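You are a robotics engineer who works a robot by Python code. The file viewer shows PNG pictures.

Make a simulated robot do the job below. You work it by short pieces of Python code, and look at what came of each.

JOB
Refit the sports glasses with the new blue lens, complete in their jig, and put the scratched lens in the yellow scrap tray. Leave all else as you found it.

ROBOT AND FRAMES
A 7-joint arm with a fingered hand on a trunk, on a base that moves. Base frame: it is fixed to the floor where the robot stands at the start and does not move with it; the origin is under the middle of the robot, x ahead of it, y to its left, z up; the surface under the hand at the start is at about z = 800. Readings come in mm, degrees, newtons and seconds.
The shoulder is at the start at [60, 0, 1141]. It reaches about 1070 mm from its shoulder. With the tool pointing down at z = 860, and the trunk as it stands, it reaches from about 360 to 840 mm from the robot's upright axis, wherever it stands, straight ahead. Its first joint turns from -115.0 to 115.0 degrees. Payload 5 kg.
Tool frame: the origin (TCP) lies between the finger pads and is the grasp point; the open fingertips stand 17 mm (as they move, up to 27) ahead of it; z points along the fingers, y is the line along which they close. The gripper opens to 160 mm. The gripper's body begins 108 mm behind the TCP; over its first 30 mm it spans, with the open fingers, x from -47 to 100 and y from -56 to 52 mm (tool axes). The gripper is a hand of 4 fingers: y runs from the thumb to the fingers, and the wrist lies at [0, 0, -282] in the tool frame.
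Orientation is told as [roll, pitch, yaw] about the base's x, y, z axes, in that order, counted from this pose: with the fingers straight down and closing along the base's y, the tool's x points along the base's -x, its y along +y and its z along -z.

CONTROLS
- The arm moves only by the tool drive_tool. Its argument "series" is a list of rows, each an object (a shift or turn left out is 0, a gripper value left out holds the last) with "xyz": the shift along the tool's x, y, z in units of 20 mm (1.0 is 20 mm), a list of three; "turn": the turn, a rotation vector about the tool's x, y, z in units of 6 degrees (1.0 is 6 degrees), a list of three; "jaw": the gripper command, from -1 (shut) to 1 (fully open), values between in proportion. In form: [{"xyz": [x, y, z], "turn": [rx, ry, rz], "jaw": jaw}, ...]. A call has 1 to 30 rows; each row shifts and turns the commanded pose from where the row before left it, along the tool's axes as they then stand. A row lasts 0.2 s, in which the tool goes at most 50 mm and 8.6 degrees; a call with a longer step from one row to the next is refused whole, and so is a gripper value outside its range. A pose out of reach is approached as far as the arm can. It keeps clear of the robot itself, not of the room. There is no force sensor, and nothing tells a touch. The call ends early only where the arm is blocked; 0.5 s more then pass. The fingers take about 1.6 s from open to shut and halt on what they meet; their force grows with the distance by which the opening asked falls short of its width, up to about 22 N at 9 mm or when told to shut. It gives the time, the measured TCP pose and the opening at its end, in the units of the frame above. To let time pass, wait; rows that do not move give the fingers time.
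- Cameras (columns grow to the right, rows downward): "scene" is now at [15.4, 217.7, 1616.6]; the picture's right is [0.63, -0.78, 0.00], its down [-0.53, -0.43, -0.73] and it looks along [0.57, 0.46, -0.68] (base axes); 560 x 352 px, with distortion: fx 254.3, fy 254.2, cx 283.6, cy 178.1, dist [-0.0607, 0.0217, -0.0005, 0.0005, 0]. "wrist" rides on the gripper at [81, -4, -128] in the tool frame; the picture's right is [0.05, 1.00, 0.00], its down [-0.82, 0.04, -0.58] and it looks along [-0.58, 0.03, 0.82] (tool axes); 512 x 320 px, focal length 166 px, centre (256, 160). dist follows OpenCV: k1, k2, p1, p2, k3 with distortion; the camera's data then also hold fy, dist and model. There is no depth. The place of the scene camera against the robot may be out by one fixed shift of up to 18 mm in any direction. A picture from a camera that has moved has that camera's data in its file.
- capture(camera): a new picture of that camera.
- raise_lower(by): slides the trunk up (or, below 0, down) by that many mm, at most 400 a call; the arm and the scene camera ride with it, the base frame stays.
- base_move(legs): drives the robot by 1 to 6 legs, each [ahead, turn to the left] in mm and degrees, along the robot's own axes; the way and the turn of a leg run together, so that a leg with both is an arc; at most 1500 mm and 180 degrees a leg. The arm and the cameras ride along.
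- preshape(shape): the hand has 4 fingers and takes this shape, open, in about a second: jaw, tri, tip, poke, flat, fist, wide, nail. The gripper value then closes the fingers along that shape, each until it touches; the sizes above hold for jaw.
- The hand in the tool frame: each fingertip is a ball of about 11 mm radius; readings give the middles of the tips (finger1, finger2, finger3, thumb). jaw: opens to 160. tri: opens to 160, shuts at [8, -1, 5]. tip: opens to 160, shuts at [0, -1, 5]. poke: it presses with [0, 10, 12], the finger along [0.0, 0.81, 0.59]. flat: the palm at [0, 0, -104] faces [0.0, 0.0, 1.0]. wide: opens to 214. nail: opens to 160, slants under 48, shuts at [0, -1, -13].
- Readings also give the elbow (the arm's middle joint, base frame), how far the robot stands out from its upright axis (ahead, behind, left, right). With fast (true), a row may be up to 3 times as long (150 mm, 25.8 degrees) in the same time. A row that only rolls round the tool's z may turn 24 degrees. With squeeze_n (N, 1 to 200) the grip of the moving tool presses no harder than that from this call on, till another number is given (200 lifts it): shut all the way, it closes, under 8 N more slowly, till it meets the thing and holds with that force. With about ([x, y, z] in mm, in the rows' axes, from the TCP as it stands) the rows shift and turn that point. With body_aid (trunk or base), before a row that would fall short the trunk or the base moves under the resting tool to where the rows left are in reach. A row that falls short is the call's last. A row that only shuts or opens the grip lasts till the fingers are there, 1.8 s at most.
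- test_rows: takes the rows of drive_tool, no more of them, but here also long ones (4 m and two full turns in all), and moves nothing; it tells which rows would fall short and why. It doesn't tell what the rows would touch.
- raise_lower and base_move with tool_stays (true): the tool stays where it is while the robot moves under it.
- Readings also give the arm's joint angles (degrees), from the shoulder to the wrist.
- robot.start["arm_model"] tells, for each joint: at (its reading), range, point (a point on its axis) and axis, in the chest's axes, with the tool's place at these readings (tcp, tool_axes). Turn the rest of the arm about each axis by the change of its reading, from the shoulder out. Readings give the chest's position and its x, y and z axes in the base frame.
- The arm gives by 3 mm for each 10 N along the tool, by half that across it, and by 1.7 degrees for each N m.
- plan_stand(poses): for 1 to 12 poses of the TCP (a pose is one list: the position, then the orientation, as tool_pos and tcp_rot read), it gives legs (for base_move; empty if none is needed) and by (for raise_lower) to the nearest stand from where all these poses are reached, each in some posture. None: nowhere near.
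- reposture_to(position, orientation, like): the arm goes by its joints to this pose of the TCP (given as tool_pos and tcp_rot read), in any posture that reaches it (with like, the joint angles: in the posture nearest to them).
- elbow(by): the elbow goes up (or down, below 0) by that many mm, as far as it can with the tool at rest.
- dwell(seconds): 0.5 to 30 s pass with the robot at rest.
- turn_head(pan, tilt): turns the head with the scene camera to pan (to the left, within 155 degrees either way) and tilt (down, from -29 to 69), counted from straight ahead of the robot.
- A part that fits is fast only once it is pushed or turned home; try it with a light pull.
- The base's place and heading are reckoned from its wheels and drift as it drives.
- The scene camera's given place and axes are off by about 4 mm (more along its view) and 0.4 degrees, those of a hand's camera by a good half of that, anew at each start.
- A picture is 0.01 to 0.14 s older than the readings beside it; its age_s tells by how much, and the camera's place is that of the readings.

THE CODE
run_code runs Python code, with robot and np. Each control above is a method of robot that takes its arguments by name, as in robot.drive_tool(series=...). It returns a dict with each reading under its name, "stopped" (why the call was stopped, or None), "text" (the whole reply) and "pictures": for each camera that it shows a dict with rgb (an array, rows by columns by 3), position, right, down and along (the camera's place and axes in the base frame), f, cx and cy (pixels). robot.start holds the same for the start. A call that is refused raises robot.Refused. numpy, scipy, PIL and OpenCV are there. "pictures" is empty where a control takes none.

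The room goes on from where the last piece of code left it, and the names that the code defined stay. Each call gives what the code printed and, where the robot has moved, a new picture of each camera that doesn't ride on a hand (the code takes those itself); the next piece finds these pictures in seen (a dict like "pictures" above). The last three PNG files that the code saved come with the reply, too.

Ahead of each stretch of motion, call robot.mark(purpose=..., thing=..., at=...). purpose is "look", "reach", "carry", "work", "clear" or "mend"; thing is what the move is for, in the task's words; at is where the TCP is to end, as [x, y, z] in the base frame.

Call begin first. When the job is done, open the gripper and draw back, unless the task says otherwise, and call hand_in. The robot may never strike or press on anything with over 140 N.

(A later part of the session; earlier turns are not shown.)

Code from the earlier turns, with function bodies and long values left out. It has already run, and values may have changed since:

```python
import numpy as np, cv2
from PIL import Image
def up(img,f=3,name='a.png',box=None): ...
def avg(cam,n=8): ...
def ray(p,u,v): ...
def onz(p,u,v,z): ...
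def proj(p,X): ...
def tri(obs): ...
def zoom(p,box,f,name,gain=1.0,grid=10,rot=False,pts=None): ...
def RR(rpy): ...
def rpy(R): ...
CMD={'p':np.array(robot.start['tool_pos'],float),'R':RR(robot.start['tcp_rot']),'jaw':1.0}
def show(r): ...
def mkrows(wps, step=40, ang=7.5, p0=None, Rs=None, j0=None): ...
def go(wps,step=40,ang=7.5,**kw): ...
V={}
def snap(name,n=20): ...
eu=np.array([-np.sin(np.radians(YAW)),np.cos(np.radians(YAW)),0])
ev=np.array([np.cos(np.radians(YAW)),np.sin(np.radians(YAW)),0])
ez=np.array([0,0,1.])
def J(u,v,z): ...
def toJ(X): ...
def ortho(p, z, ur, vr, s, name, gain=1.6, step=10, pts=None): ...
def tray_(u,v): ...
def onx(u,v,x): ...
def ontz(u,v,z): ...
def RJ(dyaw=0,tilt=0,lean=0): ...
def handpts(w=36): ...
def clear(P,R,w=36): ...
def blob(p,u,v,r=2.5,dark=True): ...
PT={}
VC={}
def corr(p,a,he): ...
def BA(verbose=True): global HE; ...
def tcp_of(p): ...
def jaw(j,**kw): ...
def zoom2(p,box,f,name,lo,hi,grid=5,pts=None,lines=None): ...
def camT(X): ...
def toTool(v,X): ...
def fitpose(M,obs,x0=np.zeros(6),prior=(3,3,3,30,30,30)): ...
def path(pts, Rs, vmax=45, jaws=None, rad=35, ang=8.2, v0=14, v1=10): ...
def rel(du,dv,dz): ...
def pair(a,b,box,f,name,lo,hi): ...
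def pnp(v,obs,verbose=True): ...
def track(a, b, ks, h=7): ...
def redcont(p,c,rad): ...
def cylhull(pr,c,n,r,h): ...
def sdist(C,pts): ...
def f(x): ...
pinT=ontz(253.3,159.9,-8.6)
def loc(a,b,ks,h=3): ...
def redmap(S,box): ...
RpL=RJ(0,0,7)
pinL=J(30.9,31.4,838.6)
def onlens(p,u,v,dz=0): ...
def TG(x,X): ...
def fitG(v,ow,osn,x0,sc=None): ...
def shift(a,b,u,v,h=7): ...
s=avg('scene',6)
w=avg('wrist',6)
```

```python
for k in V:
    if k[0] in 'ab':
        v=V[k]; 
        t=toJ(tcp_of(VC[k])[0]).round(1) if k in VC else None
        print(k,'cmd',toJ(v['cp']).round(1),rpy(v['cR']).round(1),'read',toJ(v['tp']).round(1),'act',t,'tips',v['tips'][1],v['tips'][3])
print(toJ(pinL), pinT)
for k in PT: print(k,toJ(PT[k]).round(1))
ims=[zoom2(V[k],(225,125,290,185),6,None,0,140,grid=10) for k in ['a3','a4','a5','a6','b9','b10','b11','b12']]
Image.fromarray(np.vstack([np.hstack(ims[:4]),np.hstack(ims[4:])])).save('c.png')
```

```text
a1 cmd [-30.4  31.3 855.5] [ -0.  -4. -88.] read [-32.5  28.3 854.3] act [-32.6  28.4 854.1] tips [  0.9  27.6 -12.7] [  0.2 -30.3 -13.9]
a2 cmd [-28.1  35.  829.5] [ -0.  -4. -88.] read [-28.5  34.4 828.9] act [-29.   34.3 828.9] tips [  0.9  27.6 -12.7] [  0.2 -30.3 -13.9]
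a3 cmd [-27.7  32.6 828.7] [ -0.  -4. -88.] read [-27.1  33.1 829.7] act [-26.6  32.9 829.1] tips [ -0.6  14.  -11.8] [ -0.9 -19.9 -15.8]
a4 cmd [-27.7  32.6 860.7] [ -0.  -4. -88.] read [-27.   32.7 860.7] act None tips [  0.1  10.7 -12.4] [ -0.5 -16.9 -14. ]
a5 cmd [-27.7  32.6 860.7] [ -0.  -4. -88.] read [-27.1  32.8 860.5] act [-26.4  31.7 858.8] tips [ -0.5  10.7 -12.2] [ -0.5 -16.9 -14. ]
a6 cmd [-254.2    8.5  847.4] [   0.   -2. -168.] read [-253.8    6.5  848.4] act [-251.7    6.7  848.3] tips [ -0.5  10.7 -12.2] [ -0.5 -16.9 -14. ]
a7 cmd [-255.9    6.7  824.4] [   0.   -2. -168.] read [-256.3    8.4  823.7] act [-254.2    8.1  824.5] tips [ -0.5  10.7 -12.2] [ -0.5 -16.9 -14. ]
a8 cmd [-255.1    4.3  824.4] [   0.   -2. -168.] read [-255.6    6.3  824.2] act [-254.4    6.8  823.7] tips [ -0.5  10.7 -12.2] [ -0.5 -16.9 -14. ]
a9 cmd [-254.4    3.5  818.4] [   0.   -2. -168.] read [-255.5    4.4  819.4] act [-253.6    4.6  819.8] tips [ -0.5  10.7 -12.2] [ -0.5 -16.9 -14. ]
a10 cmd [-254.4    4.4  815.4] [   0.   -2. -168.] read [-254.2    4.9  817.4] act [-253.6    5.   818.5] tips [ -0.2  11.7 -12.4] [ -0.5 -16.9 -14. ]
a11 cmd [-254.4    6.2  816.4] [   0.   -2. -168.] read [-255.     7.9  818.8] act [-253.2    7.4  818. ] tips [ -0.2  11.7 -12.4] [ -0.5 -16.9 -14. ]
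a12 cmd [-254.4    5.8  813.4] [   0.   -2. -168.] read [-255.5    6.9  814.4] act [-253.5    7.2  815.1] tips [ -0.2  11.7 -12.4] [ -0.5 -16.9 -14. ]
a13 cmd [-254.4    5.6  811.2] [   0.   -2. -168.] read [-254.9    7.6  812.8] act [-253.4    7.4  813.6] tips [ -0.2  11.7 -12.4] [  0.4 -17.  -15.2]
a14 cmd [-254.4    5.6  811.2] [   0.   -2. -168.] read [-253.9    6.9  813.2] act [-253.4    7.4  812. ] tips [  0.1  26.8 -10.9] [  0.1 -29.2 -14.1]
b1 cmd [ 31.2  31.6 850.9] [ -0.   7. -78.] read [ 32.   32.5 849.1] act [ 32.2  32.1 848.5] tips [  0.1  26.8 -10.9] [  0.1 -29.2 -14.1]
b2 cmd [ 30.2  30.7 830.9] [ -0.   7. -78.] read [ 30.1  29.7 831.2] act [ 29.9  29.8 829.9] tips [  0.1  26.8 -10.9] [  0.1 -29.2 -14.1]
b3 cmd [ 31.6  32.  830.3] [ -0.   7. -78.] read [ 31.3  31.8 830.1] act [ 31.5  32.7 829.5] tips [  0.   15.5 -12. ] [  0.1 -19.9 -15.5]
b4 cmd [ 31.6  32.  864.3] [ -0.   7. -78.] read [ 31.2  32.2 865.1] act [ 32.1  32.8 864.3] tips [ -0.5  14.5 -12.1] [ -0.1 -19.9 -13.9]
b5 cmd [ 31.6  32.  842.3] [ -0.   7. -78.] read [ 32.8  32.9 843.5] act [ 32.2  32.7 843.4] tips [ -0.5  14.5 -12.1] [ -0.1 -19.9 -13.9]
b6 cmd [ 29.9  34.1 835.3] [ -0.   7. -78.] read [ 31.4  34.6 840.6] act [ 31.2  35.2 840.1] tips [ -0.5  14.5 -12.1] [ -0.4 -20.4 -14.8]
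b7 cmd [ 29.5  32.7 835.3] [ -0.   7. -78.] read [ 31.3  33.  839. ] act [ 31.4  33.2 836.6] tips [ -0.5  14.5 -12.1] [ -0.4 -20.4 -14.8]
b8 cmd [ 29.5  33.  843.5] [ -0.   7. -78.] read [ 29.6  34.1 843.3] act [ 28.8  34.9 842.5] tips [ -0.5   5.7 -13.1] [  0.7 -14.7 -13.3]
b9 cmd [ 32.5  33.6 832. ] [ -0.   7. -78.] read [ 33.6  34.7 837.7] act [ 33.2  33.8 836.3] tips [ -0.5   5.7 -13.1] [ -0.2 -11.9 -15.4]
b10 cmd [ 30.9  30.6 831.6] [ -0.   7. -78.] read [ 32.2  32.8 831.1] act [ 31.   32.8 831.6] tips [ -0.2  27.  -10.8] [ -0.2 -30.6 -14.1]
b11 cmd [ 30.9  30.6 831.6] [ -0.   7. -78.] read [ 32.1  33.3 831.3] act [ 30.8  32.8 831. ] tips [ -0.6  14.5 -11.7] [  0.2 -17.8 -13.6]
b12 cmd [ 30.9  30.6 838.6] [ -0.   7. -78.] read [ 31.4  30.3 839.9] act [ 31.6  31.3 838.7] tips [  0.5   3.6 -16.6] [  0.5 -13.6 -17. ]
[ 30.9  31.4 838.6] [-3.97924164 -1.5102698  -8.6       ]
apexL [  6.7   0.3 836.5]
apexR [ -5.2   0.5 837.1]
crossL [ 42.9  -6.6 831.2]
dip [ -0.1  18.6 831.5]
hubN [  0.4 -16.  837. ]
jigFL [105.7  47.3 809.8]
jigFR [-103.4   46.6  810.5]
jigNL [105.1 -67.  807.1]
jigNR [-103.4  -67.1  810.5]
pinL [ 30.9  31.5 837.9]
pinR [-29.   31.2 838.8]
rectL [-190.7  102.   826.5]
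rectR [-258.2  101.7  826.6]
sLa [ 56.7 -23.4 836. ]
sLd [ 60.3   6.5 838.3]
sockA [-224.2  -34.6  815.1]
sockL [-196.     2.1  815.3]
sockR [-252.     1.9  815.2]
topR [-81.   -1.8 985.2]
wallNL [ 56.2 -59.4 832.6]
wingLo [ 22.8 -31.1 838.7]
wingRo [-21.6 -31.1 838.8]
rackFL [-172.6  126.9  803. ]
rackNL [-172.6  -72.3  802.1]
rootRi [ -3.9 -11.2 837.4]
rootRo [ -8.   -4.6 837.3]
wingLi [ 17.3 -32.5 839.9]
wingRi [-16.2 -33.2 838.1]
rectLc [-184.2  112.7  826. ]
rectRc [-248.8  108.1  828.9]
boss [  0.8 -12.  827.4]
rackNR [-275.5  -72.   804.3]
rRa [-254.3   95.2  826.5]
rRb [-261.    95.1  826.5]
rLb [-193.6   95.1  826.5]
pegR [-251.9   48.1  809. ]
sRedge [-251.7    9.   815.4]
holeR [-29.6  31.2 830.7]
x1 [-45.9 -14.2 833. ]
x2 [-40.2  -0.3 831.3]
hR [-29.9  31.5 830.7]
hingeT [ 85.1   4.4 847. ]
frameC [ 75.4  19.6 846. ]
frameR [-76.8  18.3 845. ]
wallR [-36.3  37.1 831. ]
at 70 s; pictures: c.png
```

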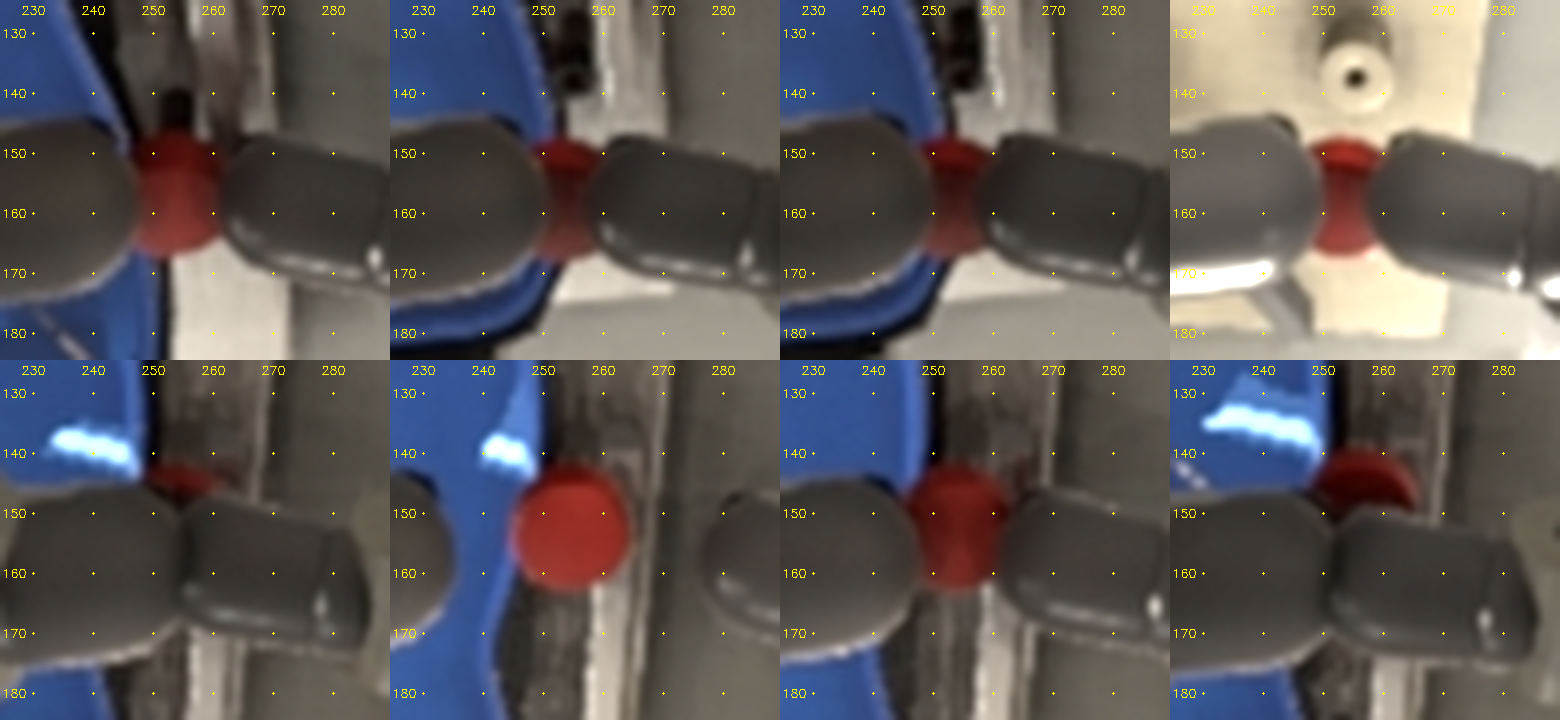

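```python
RpL2=RJ(2,-2,7)
print(clear(J(30.5,32.5,828.5),RpL2), clear(J(31,32.8,831),RpL))
robot.mark(purpose="mend",thing="left red pin",at=[float(x) for x in J(30.5,32.5,828.3)])
go([(rel(0,0,3),None,-0.85)])
jaw(-0.58)
go([(J(30.3,31.4,833),RpL2,None,9),(J(30.3,31.4,827.8),RpL2,None,6)])
snap('b13'); P,R=loc('b1','b13',['jigFR','jigFL','jigNL','rackFL'],4)
print('pin in tool',(R.T@(pinL-P)).round(1), proj(VC['b13'],pinL))
zoom2(V['b13'],(205,110,305,200),10,'c.png',0,140,grid=10,pts=proj(VC['b13'],pinL))
```

```text
{'thumb': (33.3, 830.0), 'f2': (62.8, 828.4), 'f1': (64.5, 828.8), 'f3': (86.3, 821.5), 'cam': (14.2, 953.6), 'rod': (21.1, 971.4), 'body': (11.8, 929.3)} {'thumb': (31.8, 831.4), 'f2': (63.0, 831.9), 'f1': (61.9, 835.6), 'f3': (81.9, 828.3), 'cam': (11.8, 956.4), 'rod': (18.1, 973.8), 'body': (9.7, 932.5)}
t 70.9 pos [450.1, 380.9, 841.8] rot [0.1, 7.1, -77.8] w 10.9 stop None | cmd [450.6 379.7 841.6] [ -0.   7. -78.]
  tips [[29.7, 122.3, -12.1], [-0.2, 16.3, -12.4], [-28.8, 123.5, -14.7], [-0.3, -19.7, -14.9]] q [-30.6, 38.8, 12.9, 107.0, -12.9, 36.4, 22.0] chest [0.8, 1.1, 1140.9]
t 71.9 pos [450.1, 380.9, 841.7] rot [0.1, 7.1, -77.8] w 31.6 stop None | cmd [450.6 379.7 841.6] [ -0.   7. -78.]
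  tips [[30.2, 125.4, -14.4], [0.1, 27.3, -13.0], [-28.8, 123.5, -14.7], [0.4, -29.5, -13.7]] q [-30.6, 38.9, 12.9, 107.0, -12.9, 36.4, 21.9] chest [0.8, 1.0, 1141.0]
t 72.7 pos [453.6, 379.3, 828.0] rot [-1.6, 7.1, -76.2] w 32.0 stop None | cmd [451.5 379.3 827.8] [ -2.    7.  -76.2]
  tips [[30.2, 125.4, -14.4], [0.1, 27.3, -13.0], [-28.8, 123.5, -14.7], [0.4, -29.5, -13.7]] q [-29.5, 41.5, 13.8, 104.8, -13.4, 38.3, 19.0] chest [0.9, 1.1, 1141.0]
std 3.7721194542517207
b13 cam [437.1 444.2 965.4] in tool [  83.4   -4.1 -128. ]
['jigFR', 'jigFL', 'jigNL']
b13 tcp [ 31.1  32.9 827.3] act-cmd [ 0.8  1.5 -0.5] rms 0.08
pin in tool [  1.2  -1.9 -11.2] [[253.08386903 156.6623641 ]]
at 73 s; pictures: scene, c.png
```

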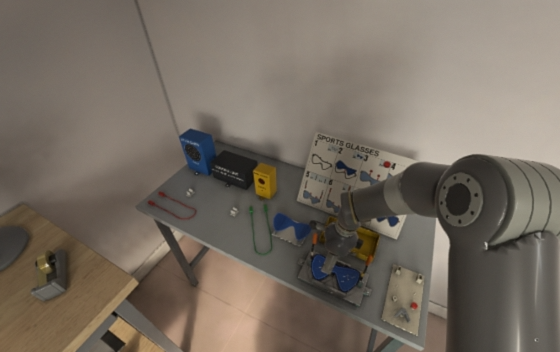

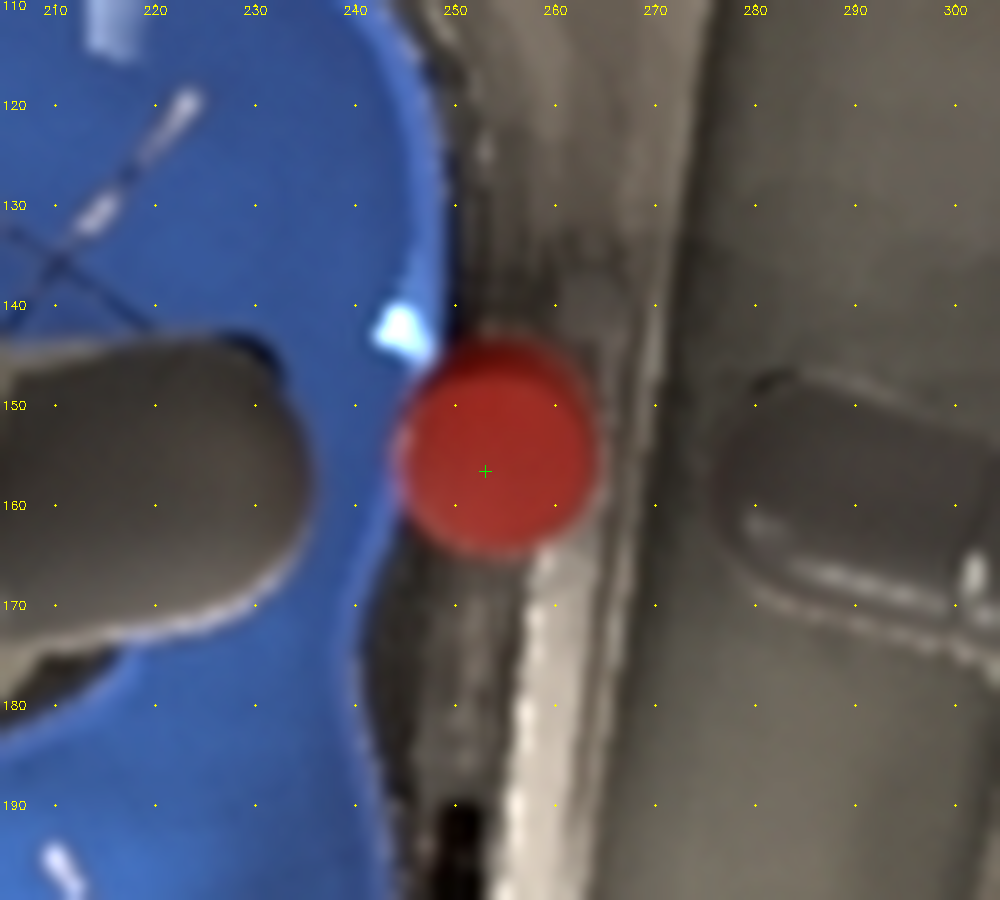

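```python
robot.mark(purpose="reach",thing="left red pin",at=[float(x) for x in CMD['p']])
jaw(-1)
snap('b14'); P,R=loc('b1','b14',['jigFR','jigFL','jigNL','rackFL'],4)
o=track('b10','b14',['hR','frameR','hingeT'],4)
for k in o: print(k,(np.array(o[k])-proj(VC['b14'],PT[k])[0]).round(2))
pair('b13','b14',(215,110,295,200),9,'c.png',0,140)
```

```text
t 74.4 pos [452.3, 380.3, 827.8] rot [-1.6, 7.1, -76.3] w 11.1 stop None | cmd [451.5 379.3 827.8] [ -2.    7.  -76.2]
  tips [[30.8, 112.6, -4.7], [0.4, 13.7, -12.9], [-30.0, 112.4, -4.5], [0.3, -20.2, -14.9]] q [-29.4, 41.4, 13.8, 104.9, -13.4, 38.2, 19.0] chest [0.7, 1.0, 1141.0]
std 4.957458150408923
b14 cam [437.  443.6 964.8] in tool [  81.6   -3.4 -127.9]
['jigFR', 'jigFL', 'jigNL']
b14 tcp [ 30.7  32.9 827.3] act-cmd [ 0.4  1.5 -0.5] rms 0.1
hR [ 0.2 -0.1]
frameR [0.29 0.01]
hingeT [ 0.26 -0.12]
at 74 s; pictures: scene, c.png
```

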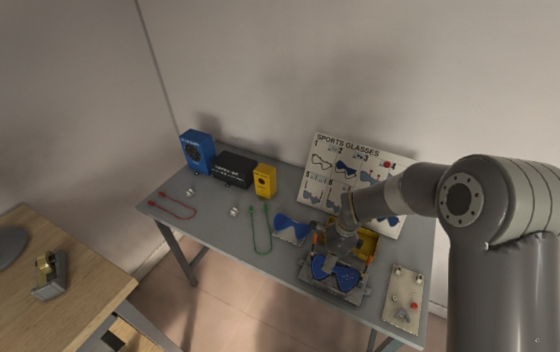

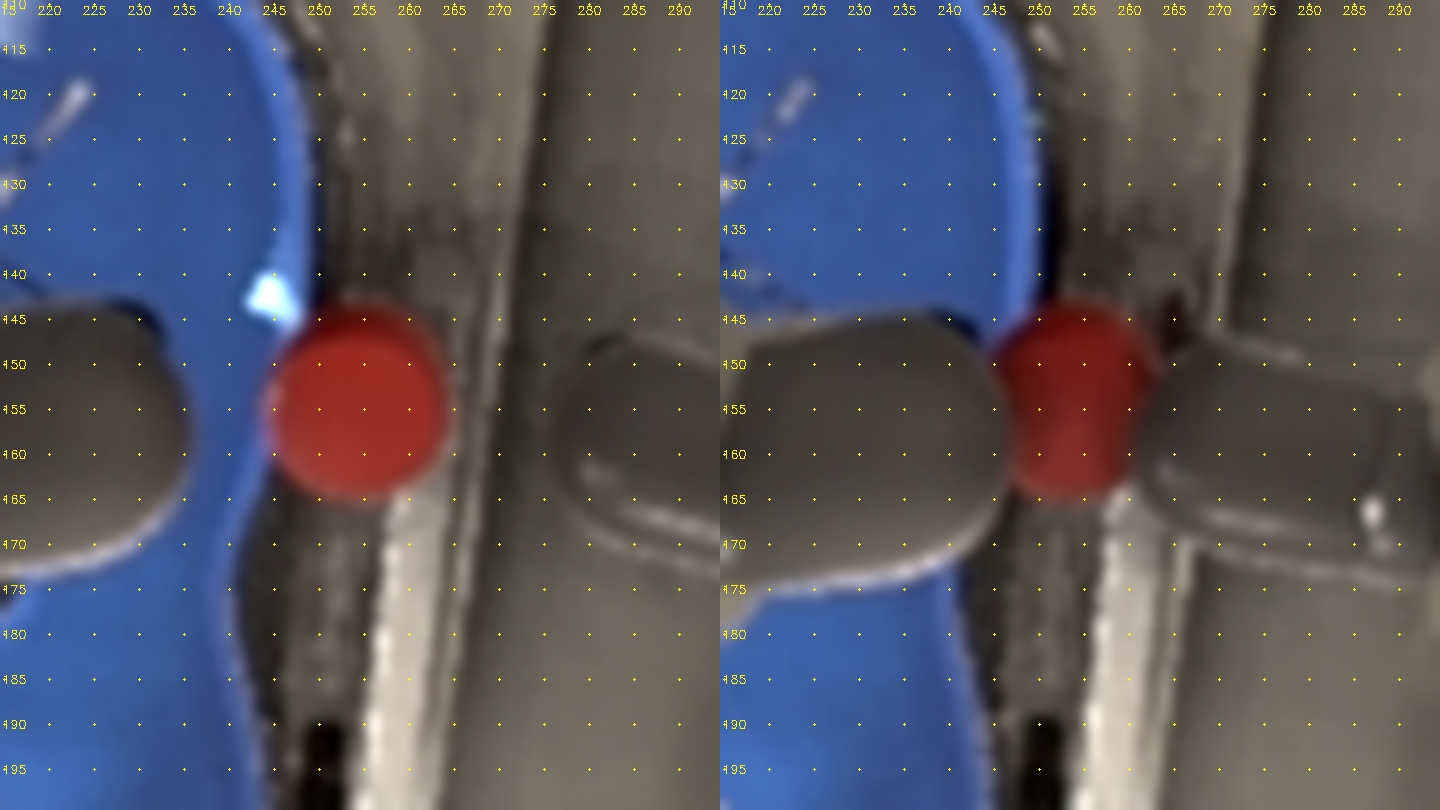

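```python
robot.mark(purpose="work",thing="left red pin",at=[float(x) for x in rel(0,0,7.5)])
go([(rel(0,0,7.5),None,None,4)])
snap('b15'); P,R=loc('b1','b15',['jigFR','jigFL','jigNL','rackFL'],4)
o=track('b10','b15',['hR','frameR','hingeT'],4)
for k in o: print(k,(np.array(o[k])-proj(VC['b15'],PT[k])[0]).round(2))
pair('b14','b15',(195,70,295,240),6,'c.png',0,140)
```

```text
t 75.2 pos [452.3, 380.1, 837.0] rot [-1.5, 7.1, -76.3] w 10.3 stop None | cmd [451.5 379.3 835.3] [ -2.    7.  -76.2]
  tips [[30.3, 95.2, 4.5], [0.4, 13.7, -12.9], [-30.3, 94.9, 4.3], [0.3, -20.3, -13.8]] q [-29.3, 40.5, 13.9, 105.2, -13.4, 38.9, 18.8] chest [0.7, 1.0, 1140.9]
std 3.095265334633365
b15 cam [435.9 443.2 972.3] in tool [  81.4   -4.3 -126.1]
['jigFR', 'jigFL', 'jigNL']
b15 tcp [ 30.4  32.1 834.6] act-cmd [ 0.1  0.7 -0.7] rms 0.08
hR [ 0.05 -0.12]
frameR [ 0.19 -0.2 ]
hingeT [ 0.06 -0.14]
at 75 s; pictures: scene, c.png
```

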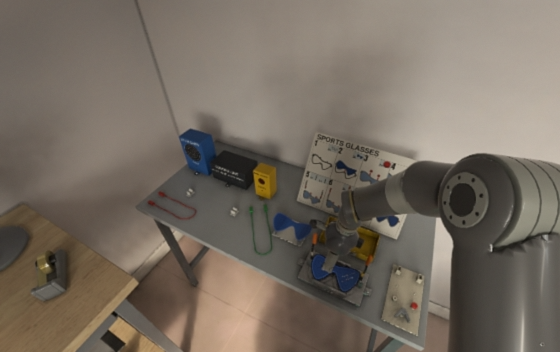

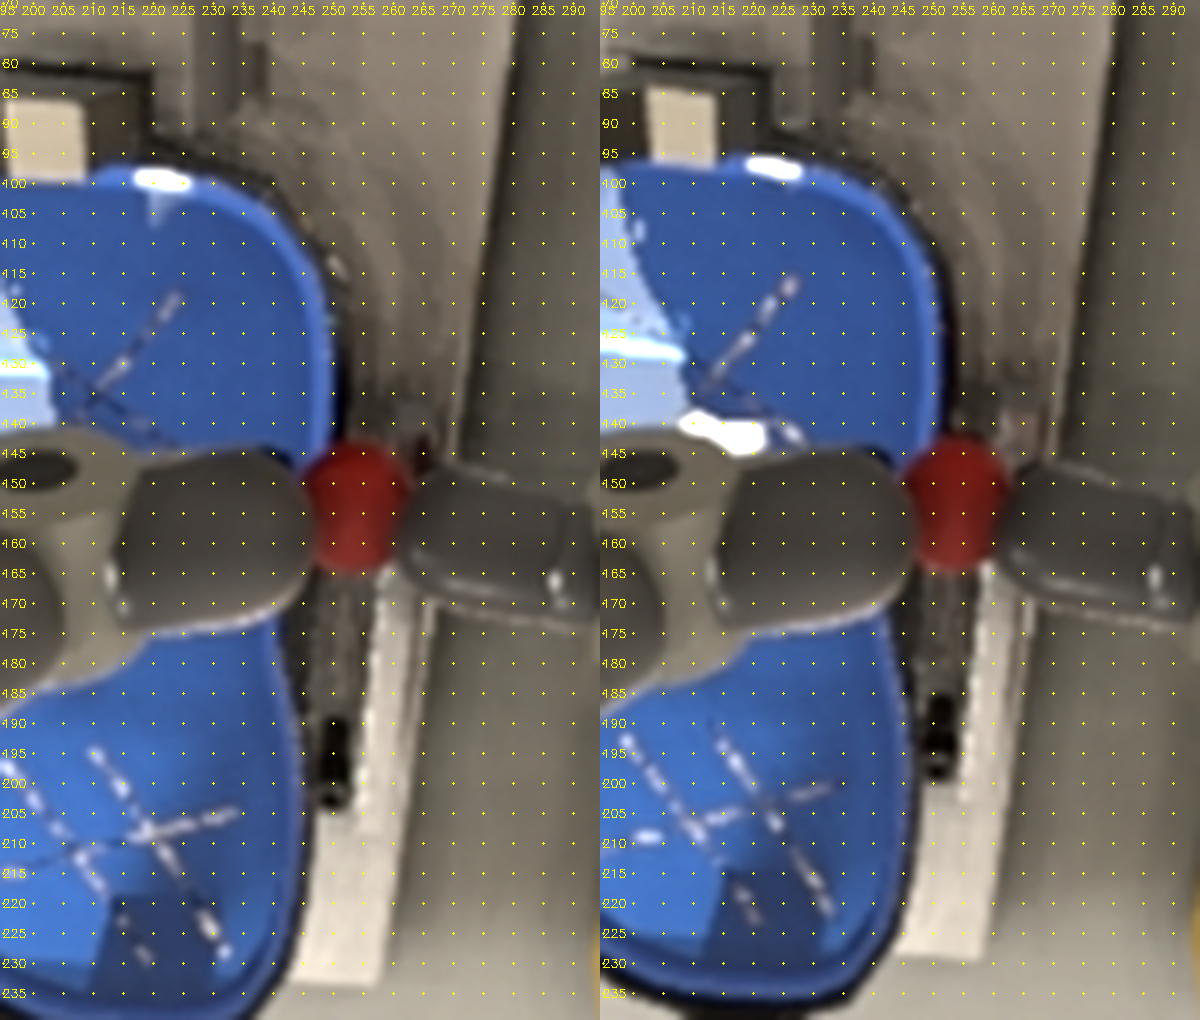

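```python
for k in ['n3','n4','n5','n8','b3','b4','b5','a4','a13','b14','b15']:
    print(k,V[k]['tips'].tolist())
Image.fromarray(np.hstack([zoom2(V[k],(150,30,400,260),3,None,0,255,grid=20) for k in ['a7','a13']])).save('c.png')
p=VC['w2'] if 'w2' in VC else V['w2']
print([toJ(onz(p,u,v,797)).round(0) for u,v in [(80,4),(150,8),(300,14),(450,20),(140,140)]])
```

```text
n3 [[30.7, 125.5, -14.8], [-0.2, 28.1, -12.1], [-29.4, 124.7, -14.8], [0.1, -31.1, -14.0]]
n4 [[30.7, 125.5, -14.8], [-0.3, 22.1, -10.7], [-29.4, 124.7, -14.8], [-0.1, -18.1, -12.9]]
n5 [[30.6, 100.4, 3.3], [0.6, 20.1, -12.1], [-30.0, 100.5, 3.1], [0.2, -15.3, -14.0]]
n8 [[29.8, 93.4, 4.6], [0.6, 20.1, -12.1], [-30.9, 94.6, 4.7], [0.4, -16.1, -12.1]]
b3 [[30.5, 107.5, -1.2], [0.0, 15.5, -12.0], [-30.2, 108.8, -1.9], [0.1, -19.9, -15.5]]
b4 [[30.1, 100.7, 2.8], [-0.5, 14.5, -12.1], [-30.4, 95.6, 5.3], [-0.1, -19.9, -13.9]]
b5 [[30.1, 100.7, 2.8], [-0.5, 14.5, -12.1], [-30.4, 95.6, 5.3], [-0.1, -19.9, -13.9]]
a4 [[29.5, 95.6, 3.7], [0.1, 10.7, -12.4], [-30.3, 95.0, 3.6], [-0.5, -16.9, -14.0]]
a13 [[30.3, 98.3, 3.1], [-0.2, 11.7, -12.4], [-30.1, 98.0, 2.3], [0.4, -17.0, -15.2]]
b14 [[30.8, 112.6, -4.7], [0.4, 13.7, -12.9], [-30.0, 112.4, -4.5], [0.3, -20.2, -14.9]]
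b15 [[30.3, 95.2, 4.5], [0.4, 13.7, -12.9], [-30.3, 94.9, 4.3], [0.3, -20.3, -13.8]]
[array([-294.,  -96.,  797.]), array([-183.,  -95.,  797.]), array([ 64., -96., 797.]), array([320., -97., 797.]), array([-289.,  152.,  797.])]
at 75 s; pictures: c.png
```

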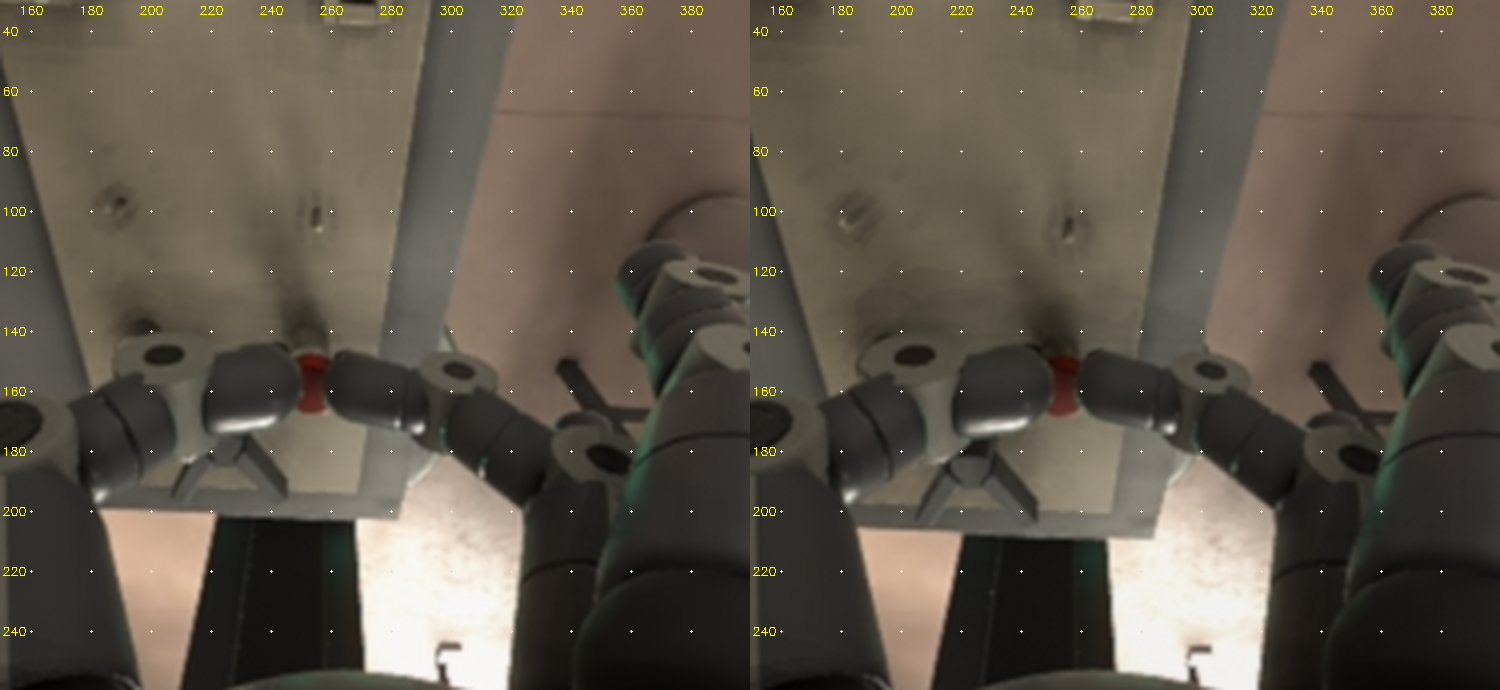

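```python
P15,R15=tcp_of(VC['b15'])
P14,R14=tcp_of(VC['b14'])
# pin in the tool frame (from the picture)
topT=R14.T@(onz(VC['b14'],253.2,155.6,838.6)-P14); axT=R14.T@ez
tipT=topT-14*axT
print('top',topT.round(1),'ax',axT.round(3),'tip',tipT.round(1))
RkL=RJ(-90,3,5.5)
print('pin axis at rack',(np.array([eu,ev,ez])@(RkL@axT)).round(3))
tgt=J(-196,2.1,815.2+14)-RkL@tipT
print(toJ(tgt).round(1))
wp=path([J(30,31,1025),J(toJ(tgt)[0],toJ(tgt)[1],1025),tgt],[(0.27,CMD['R']),(0.8,RkL)],rad=45)
print(len(wp),[min(v[0] for v in clear(w[0],w[1],12).values()) for w in wp])
rows,_,_,_=mkrows(wp,40,8.5); print(len(rows)); print(robot.test_rows(series=rows)['text'][:400])
```

```text
top [  2.2  -1.8 -11.1] ax [ 0.123 -0.028 -0.992] tip [ 0.5 -1.4  2.8]
pin axis at rack [0.08  0.028 0.997]
[-197.3    1.3  832. ]
20 [11.7, 12.4, 34.0, 34.1, 47.6, 70.2, 68.4, 51.4, 39.7, 36.7, 43.5, 53.2, 61.7, 59.8, 48.1, 32.4, 32.4, 32.4, 32.4, 32.4]
20
every row is in reach
fingertips at the last pose, as now bent (base frame): [[520.0, 64.0, 837.0], [472.0, 138.0, 846.0], [462.0, 52.0, 831.0], [465.0, 171.0, 846.0]]
at 75 s; pictures: scene
```

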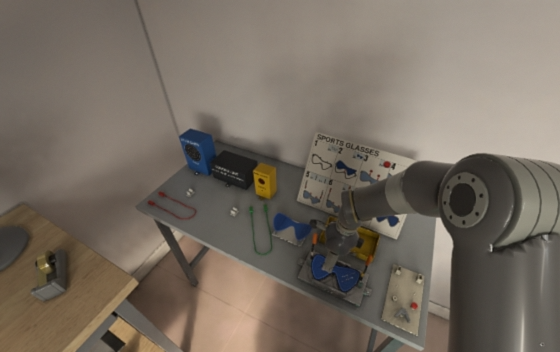

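```python
tgt2=tgt-1.5*eu
wp=path([J(30,31,1025),J(toJ(tgt2)[0],toJ(tgt2)[1],1025),tgt2],[(0.27,CMD['R']),(0.8,RkL)],rad=45)
robot.mark(purpose="carry",thing="left red pin",at=[float(x) for x in tgt2])
go(wp,ang=8.5,squeeze_n=14)
snap('b16'); P,R=loc('a7','b16',['rRa','rRb','rLb','rackNR','pegR','rectL'])
print('stem tip',toJ(P+R@tipT).round(1))
zoom2(V['b16'],(215,110,295,200),10,'c.png',0,255,pts=proj(VC['b16'],[P+R@topT,PT['sockL']]))
Image.fromarray(cv2.resize(V['b16']['rgb'],None,fx=2.5,fy=2.5,interpolation=cv2.INTER_LANCZOS4)).save('w.png')
```

```text
t 79.4 pos [470.6, 147.0, 832.4] rot [3.1, 5.4, -167.6] w 10.0 stop None | cmd [469.7 148.9 832. ] [   3.     5.5 -167.7]
  tips [[29.7, 93.9, 2.7], [-0.3, 14.4, -11.4], [-30.3, 94.9, 4.3], [0.3, -20.3, -13.8]] q [-26.9, 29.2, -4.9, 127.9, -10.1, 21.1, 99.6] chest [0.8, 1.0, 1141.0]
std 4.503674433904591
b16 cam [534.1 174.1 967.8] in tool [  80.3   -5.9 -128.9]
['rRa', 'rRb', 'rLb', 'rackNR']
b16 tcp [-198.3    1.6  833.7] act-cmd [0.5 0.3 1.7] rms 0.17
stem tip [-197.     2.4  830.9]
at 79 s; pictures: scene, c.png, w.png
```

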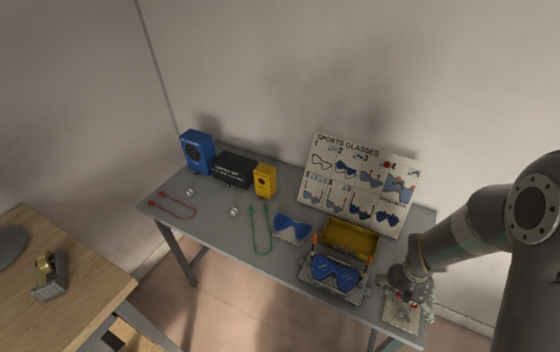

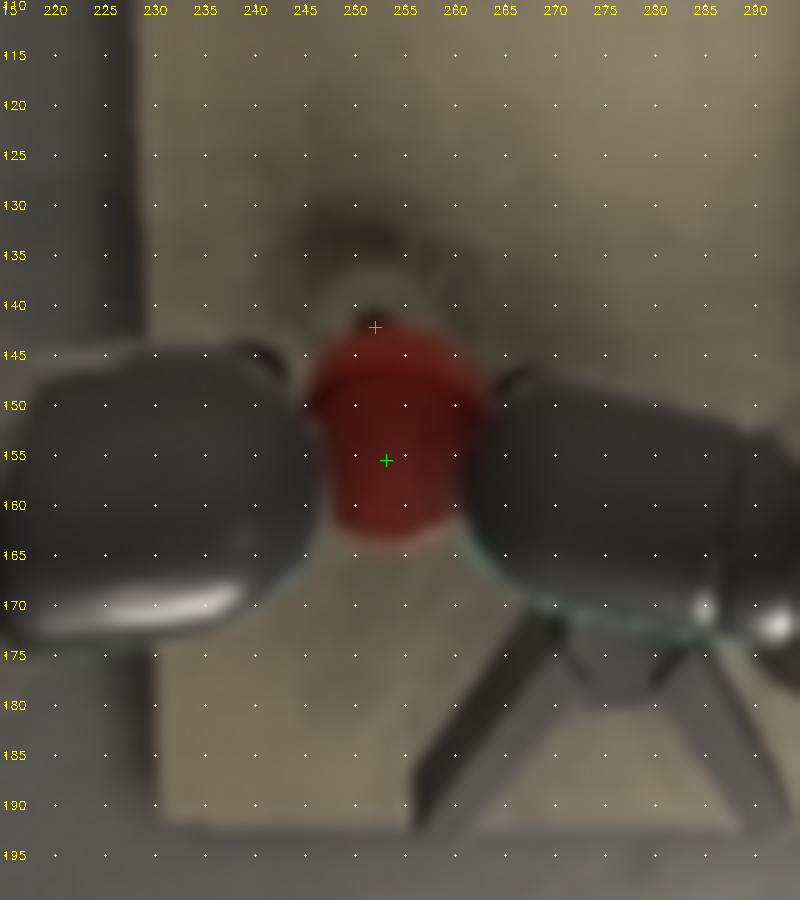

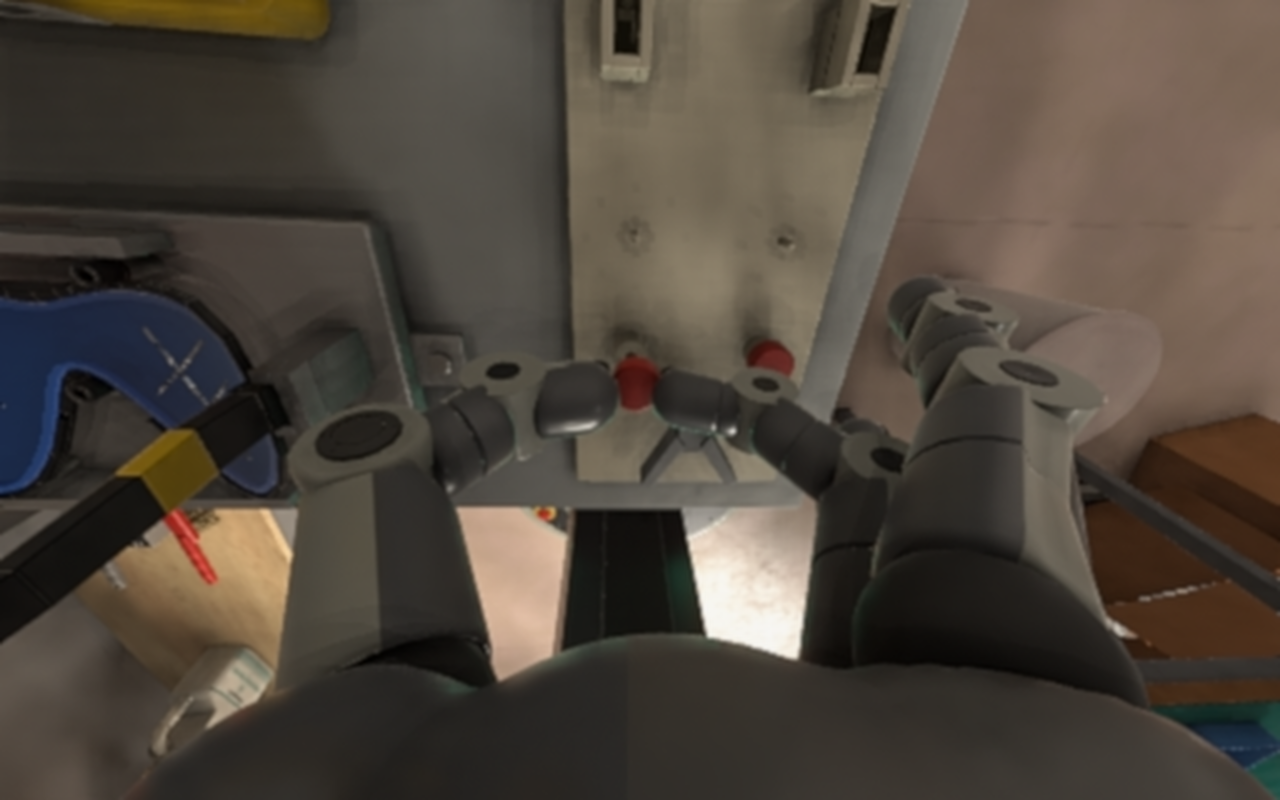

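```python
robot.mark(purpose="carry",thing="left red pin",at=[float(x) for x in rel(1,-0.4,-21)])
go([(rel(1.0,-0.5,-13.5),None,None,7)])
snap('b17'); P,R=loc('b16','b17',['rRa','rRb','rLb','rackNR','pegR','rackNL'])
print('stem tip',toJ(P+R@tipT).round(1))
pair('b16','b17',(230,125,280,175),14,'c.png',0,140)
```

```text
t 80.2 pos [471.3, 149.3, 821.0] rot [3.0, 5.5, -167.5] w 10.0 stop None | cmd [469.  149.8 818.5] [   3.     5.5 -167.7]
  tips [[29.7, 93.9, 2.7], [-0.3, 14.4, -11.4], [-30.3, 94.9, 4.3], [0.3, -20.3, -13.8]] q [-27.1, 31.2, -5.0, 127.6, -9.5, 19.2, 100.2] chest [0.9, 0.9, 1141.0]
std 3.2224209507833574
b17 cam [535.2 176.2 954.5] in tool [  80.7   -5.8 -126.8]
['rRa', 'rRb', 'rLb', 'rackNR', 'pegR', 'rackNL']
b17 tcp [-196.3    2.2  819.9] act-cmd [1.5 1.3 1.4] rms 0.2
stem tip [-195.     2.9  817.1]
at 80 s; pictures: scene, c.png
```

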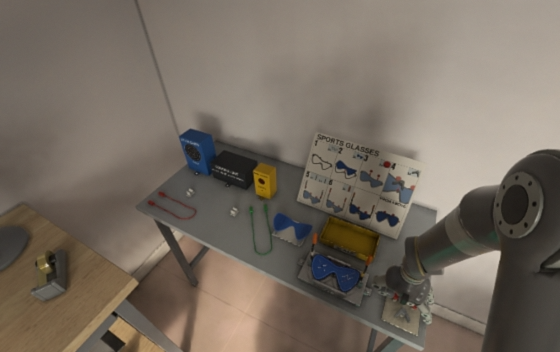

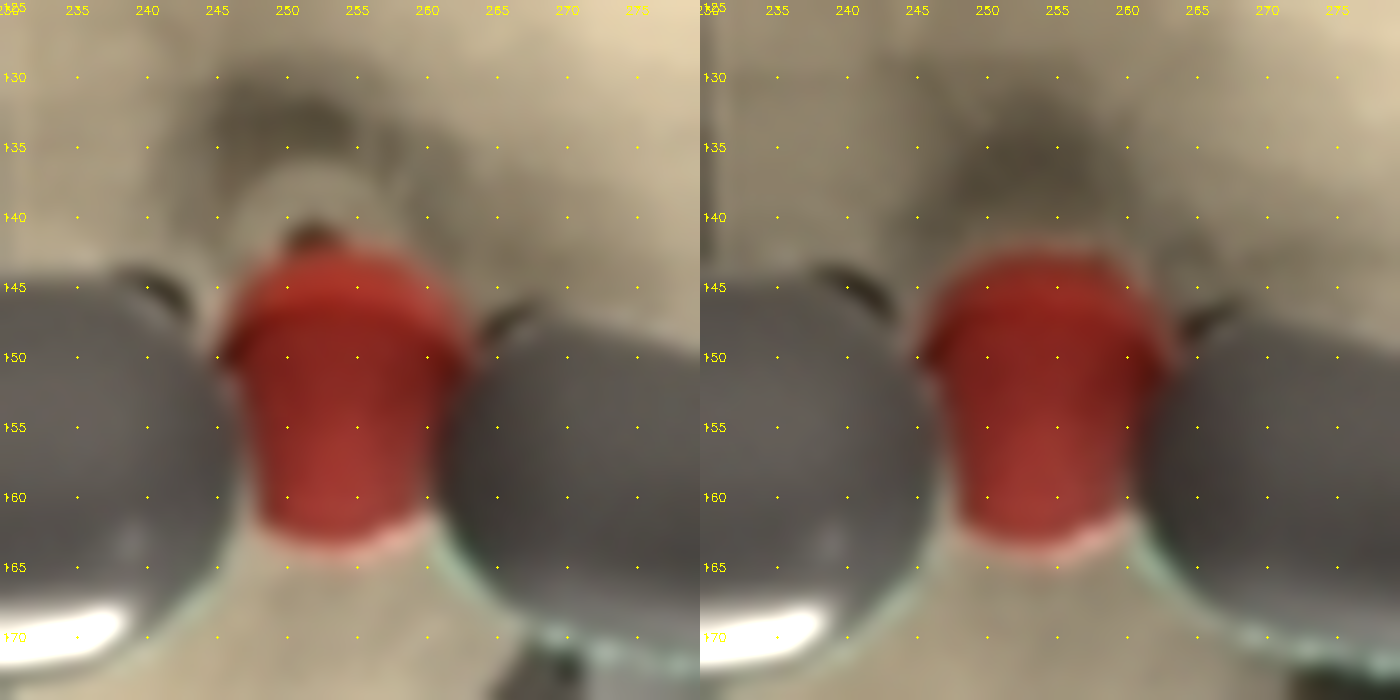

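```python
go([(rel(-1.0,-0.8,-1.5),None,None),(rel(-1.2,-0.9,-4.5),None,None),(rel(-1.8,-1.0,-8.3),None,None)])
snap('b18'); P,R=loc('b17','b18',['rRa','rRb','rLb','rackNR','pegR','rackNL'])
print('stem tip',toJ(P+R@tipT).round(1),'top',toJ(P+R@topT).round(1))
pair('b17','b18',(230,125,280,175),14,'c.png',0,140)
```

```text
t 81.1 pos [470.1, 149.7, 810.9] rot [3.0, 5.5, -167.5] w 10.5 stop None | cmd [468.4 147.8 810.2] [   3.     5.5 -167.7]
  tips [[29.7, 93.9, 2.7], [-0.3, 14.4, -11.4], [-30.3, 94.9, 4.3], [0.3, -20.3, -13.8]] q [-27.3, 32.5, -5.1, 127.5, -9.1, 17.9, 100.6] chest [0.4, 0.8, 1141.1]
std 3.4695725159427027
b18 cam [534.9 174.8 946.2] in tool [  81.3   -3.8 -128.5]
['rRa', 'rRb', 'rLb', 'rackNR', 'pegR', 'rackNL']
b18 tcp [-197.2    1.7  811. ] act-cmd [2.4 1.9 0.8] rms 0.21
stem tip [-195.9    2.5  808.2] top [-194.8    2.9  822.1]
at 81 s; pictures: scene, c.png
```

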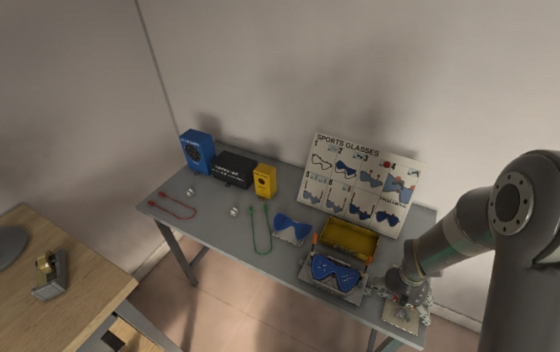

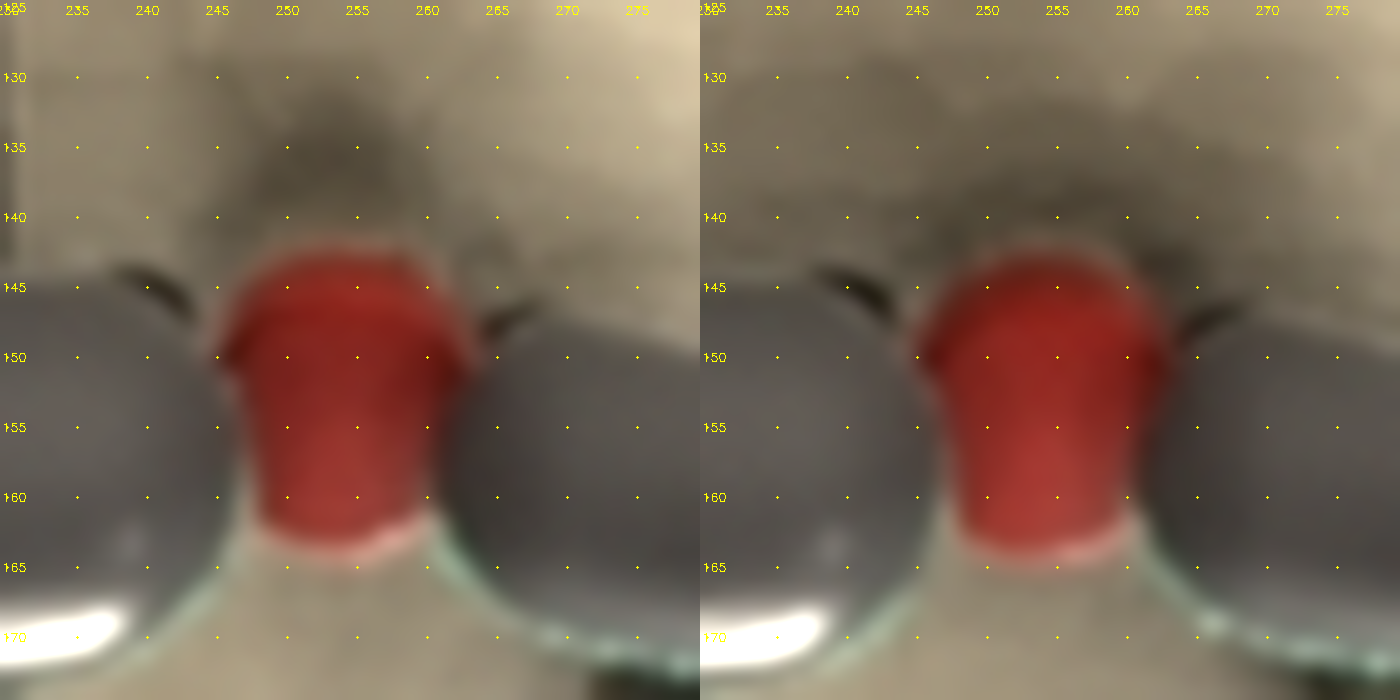

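```python
robot.mark(purpose="clear",thing="left red pin",at=[float(x) for x in CMD['p']])
jaw(-0.7)
snap('b19'); P,R=loc('b17','b19',['rRa','rRb','rLb','rackNR','pegR','rackNL'])
pair('b18','b19',(230,125,280,175),14,'c.png',0,140)
print(proj(VC['b19'],J(-196,2.1,823.2)))
s=avg('scene',12); V['s19']=s
zoom(s,(260,195,440,345),7,'s.png',1.5,grid=10)
```

```text
t 82.7 pos [469.2, 151.6, 813.6] rot [3.6, 5.4, -167.4] w 25.5 stop None | cmd [468.4 147.8 810.2] [   3.     5.5 -167.7]
  tips [[30.0, 122.8, -14.1], [0.4, 22.9, -12.3], [-30.2, 123.1, -13.2], [0.3, -24.9, -13.5]] q [-28.7, 32.3, -6.1, 127.5, -9.5, 18.2, 101.4] chest [-0.7, 0.6, 1141.9]
std 3.554560136643433
b19 cam [534.  177.4 946.8] in tool [  81.1   -3.1 -126.6]
['rRa', 'rRb', 'rLb', 'rackNR', 'pegR', 'rackNL']
b19 tcp [-195.9    2.   812.3] act-cmd [3.7 2.2 2.1] rms 0.59
[[256.20923058 156.5935417 ]]
std 0.7389371476844399
at 83 s; pictures: scene, c.png, s.png
```

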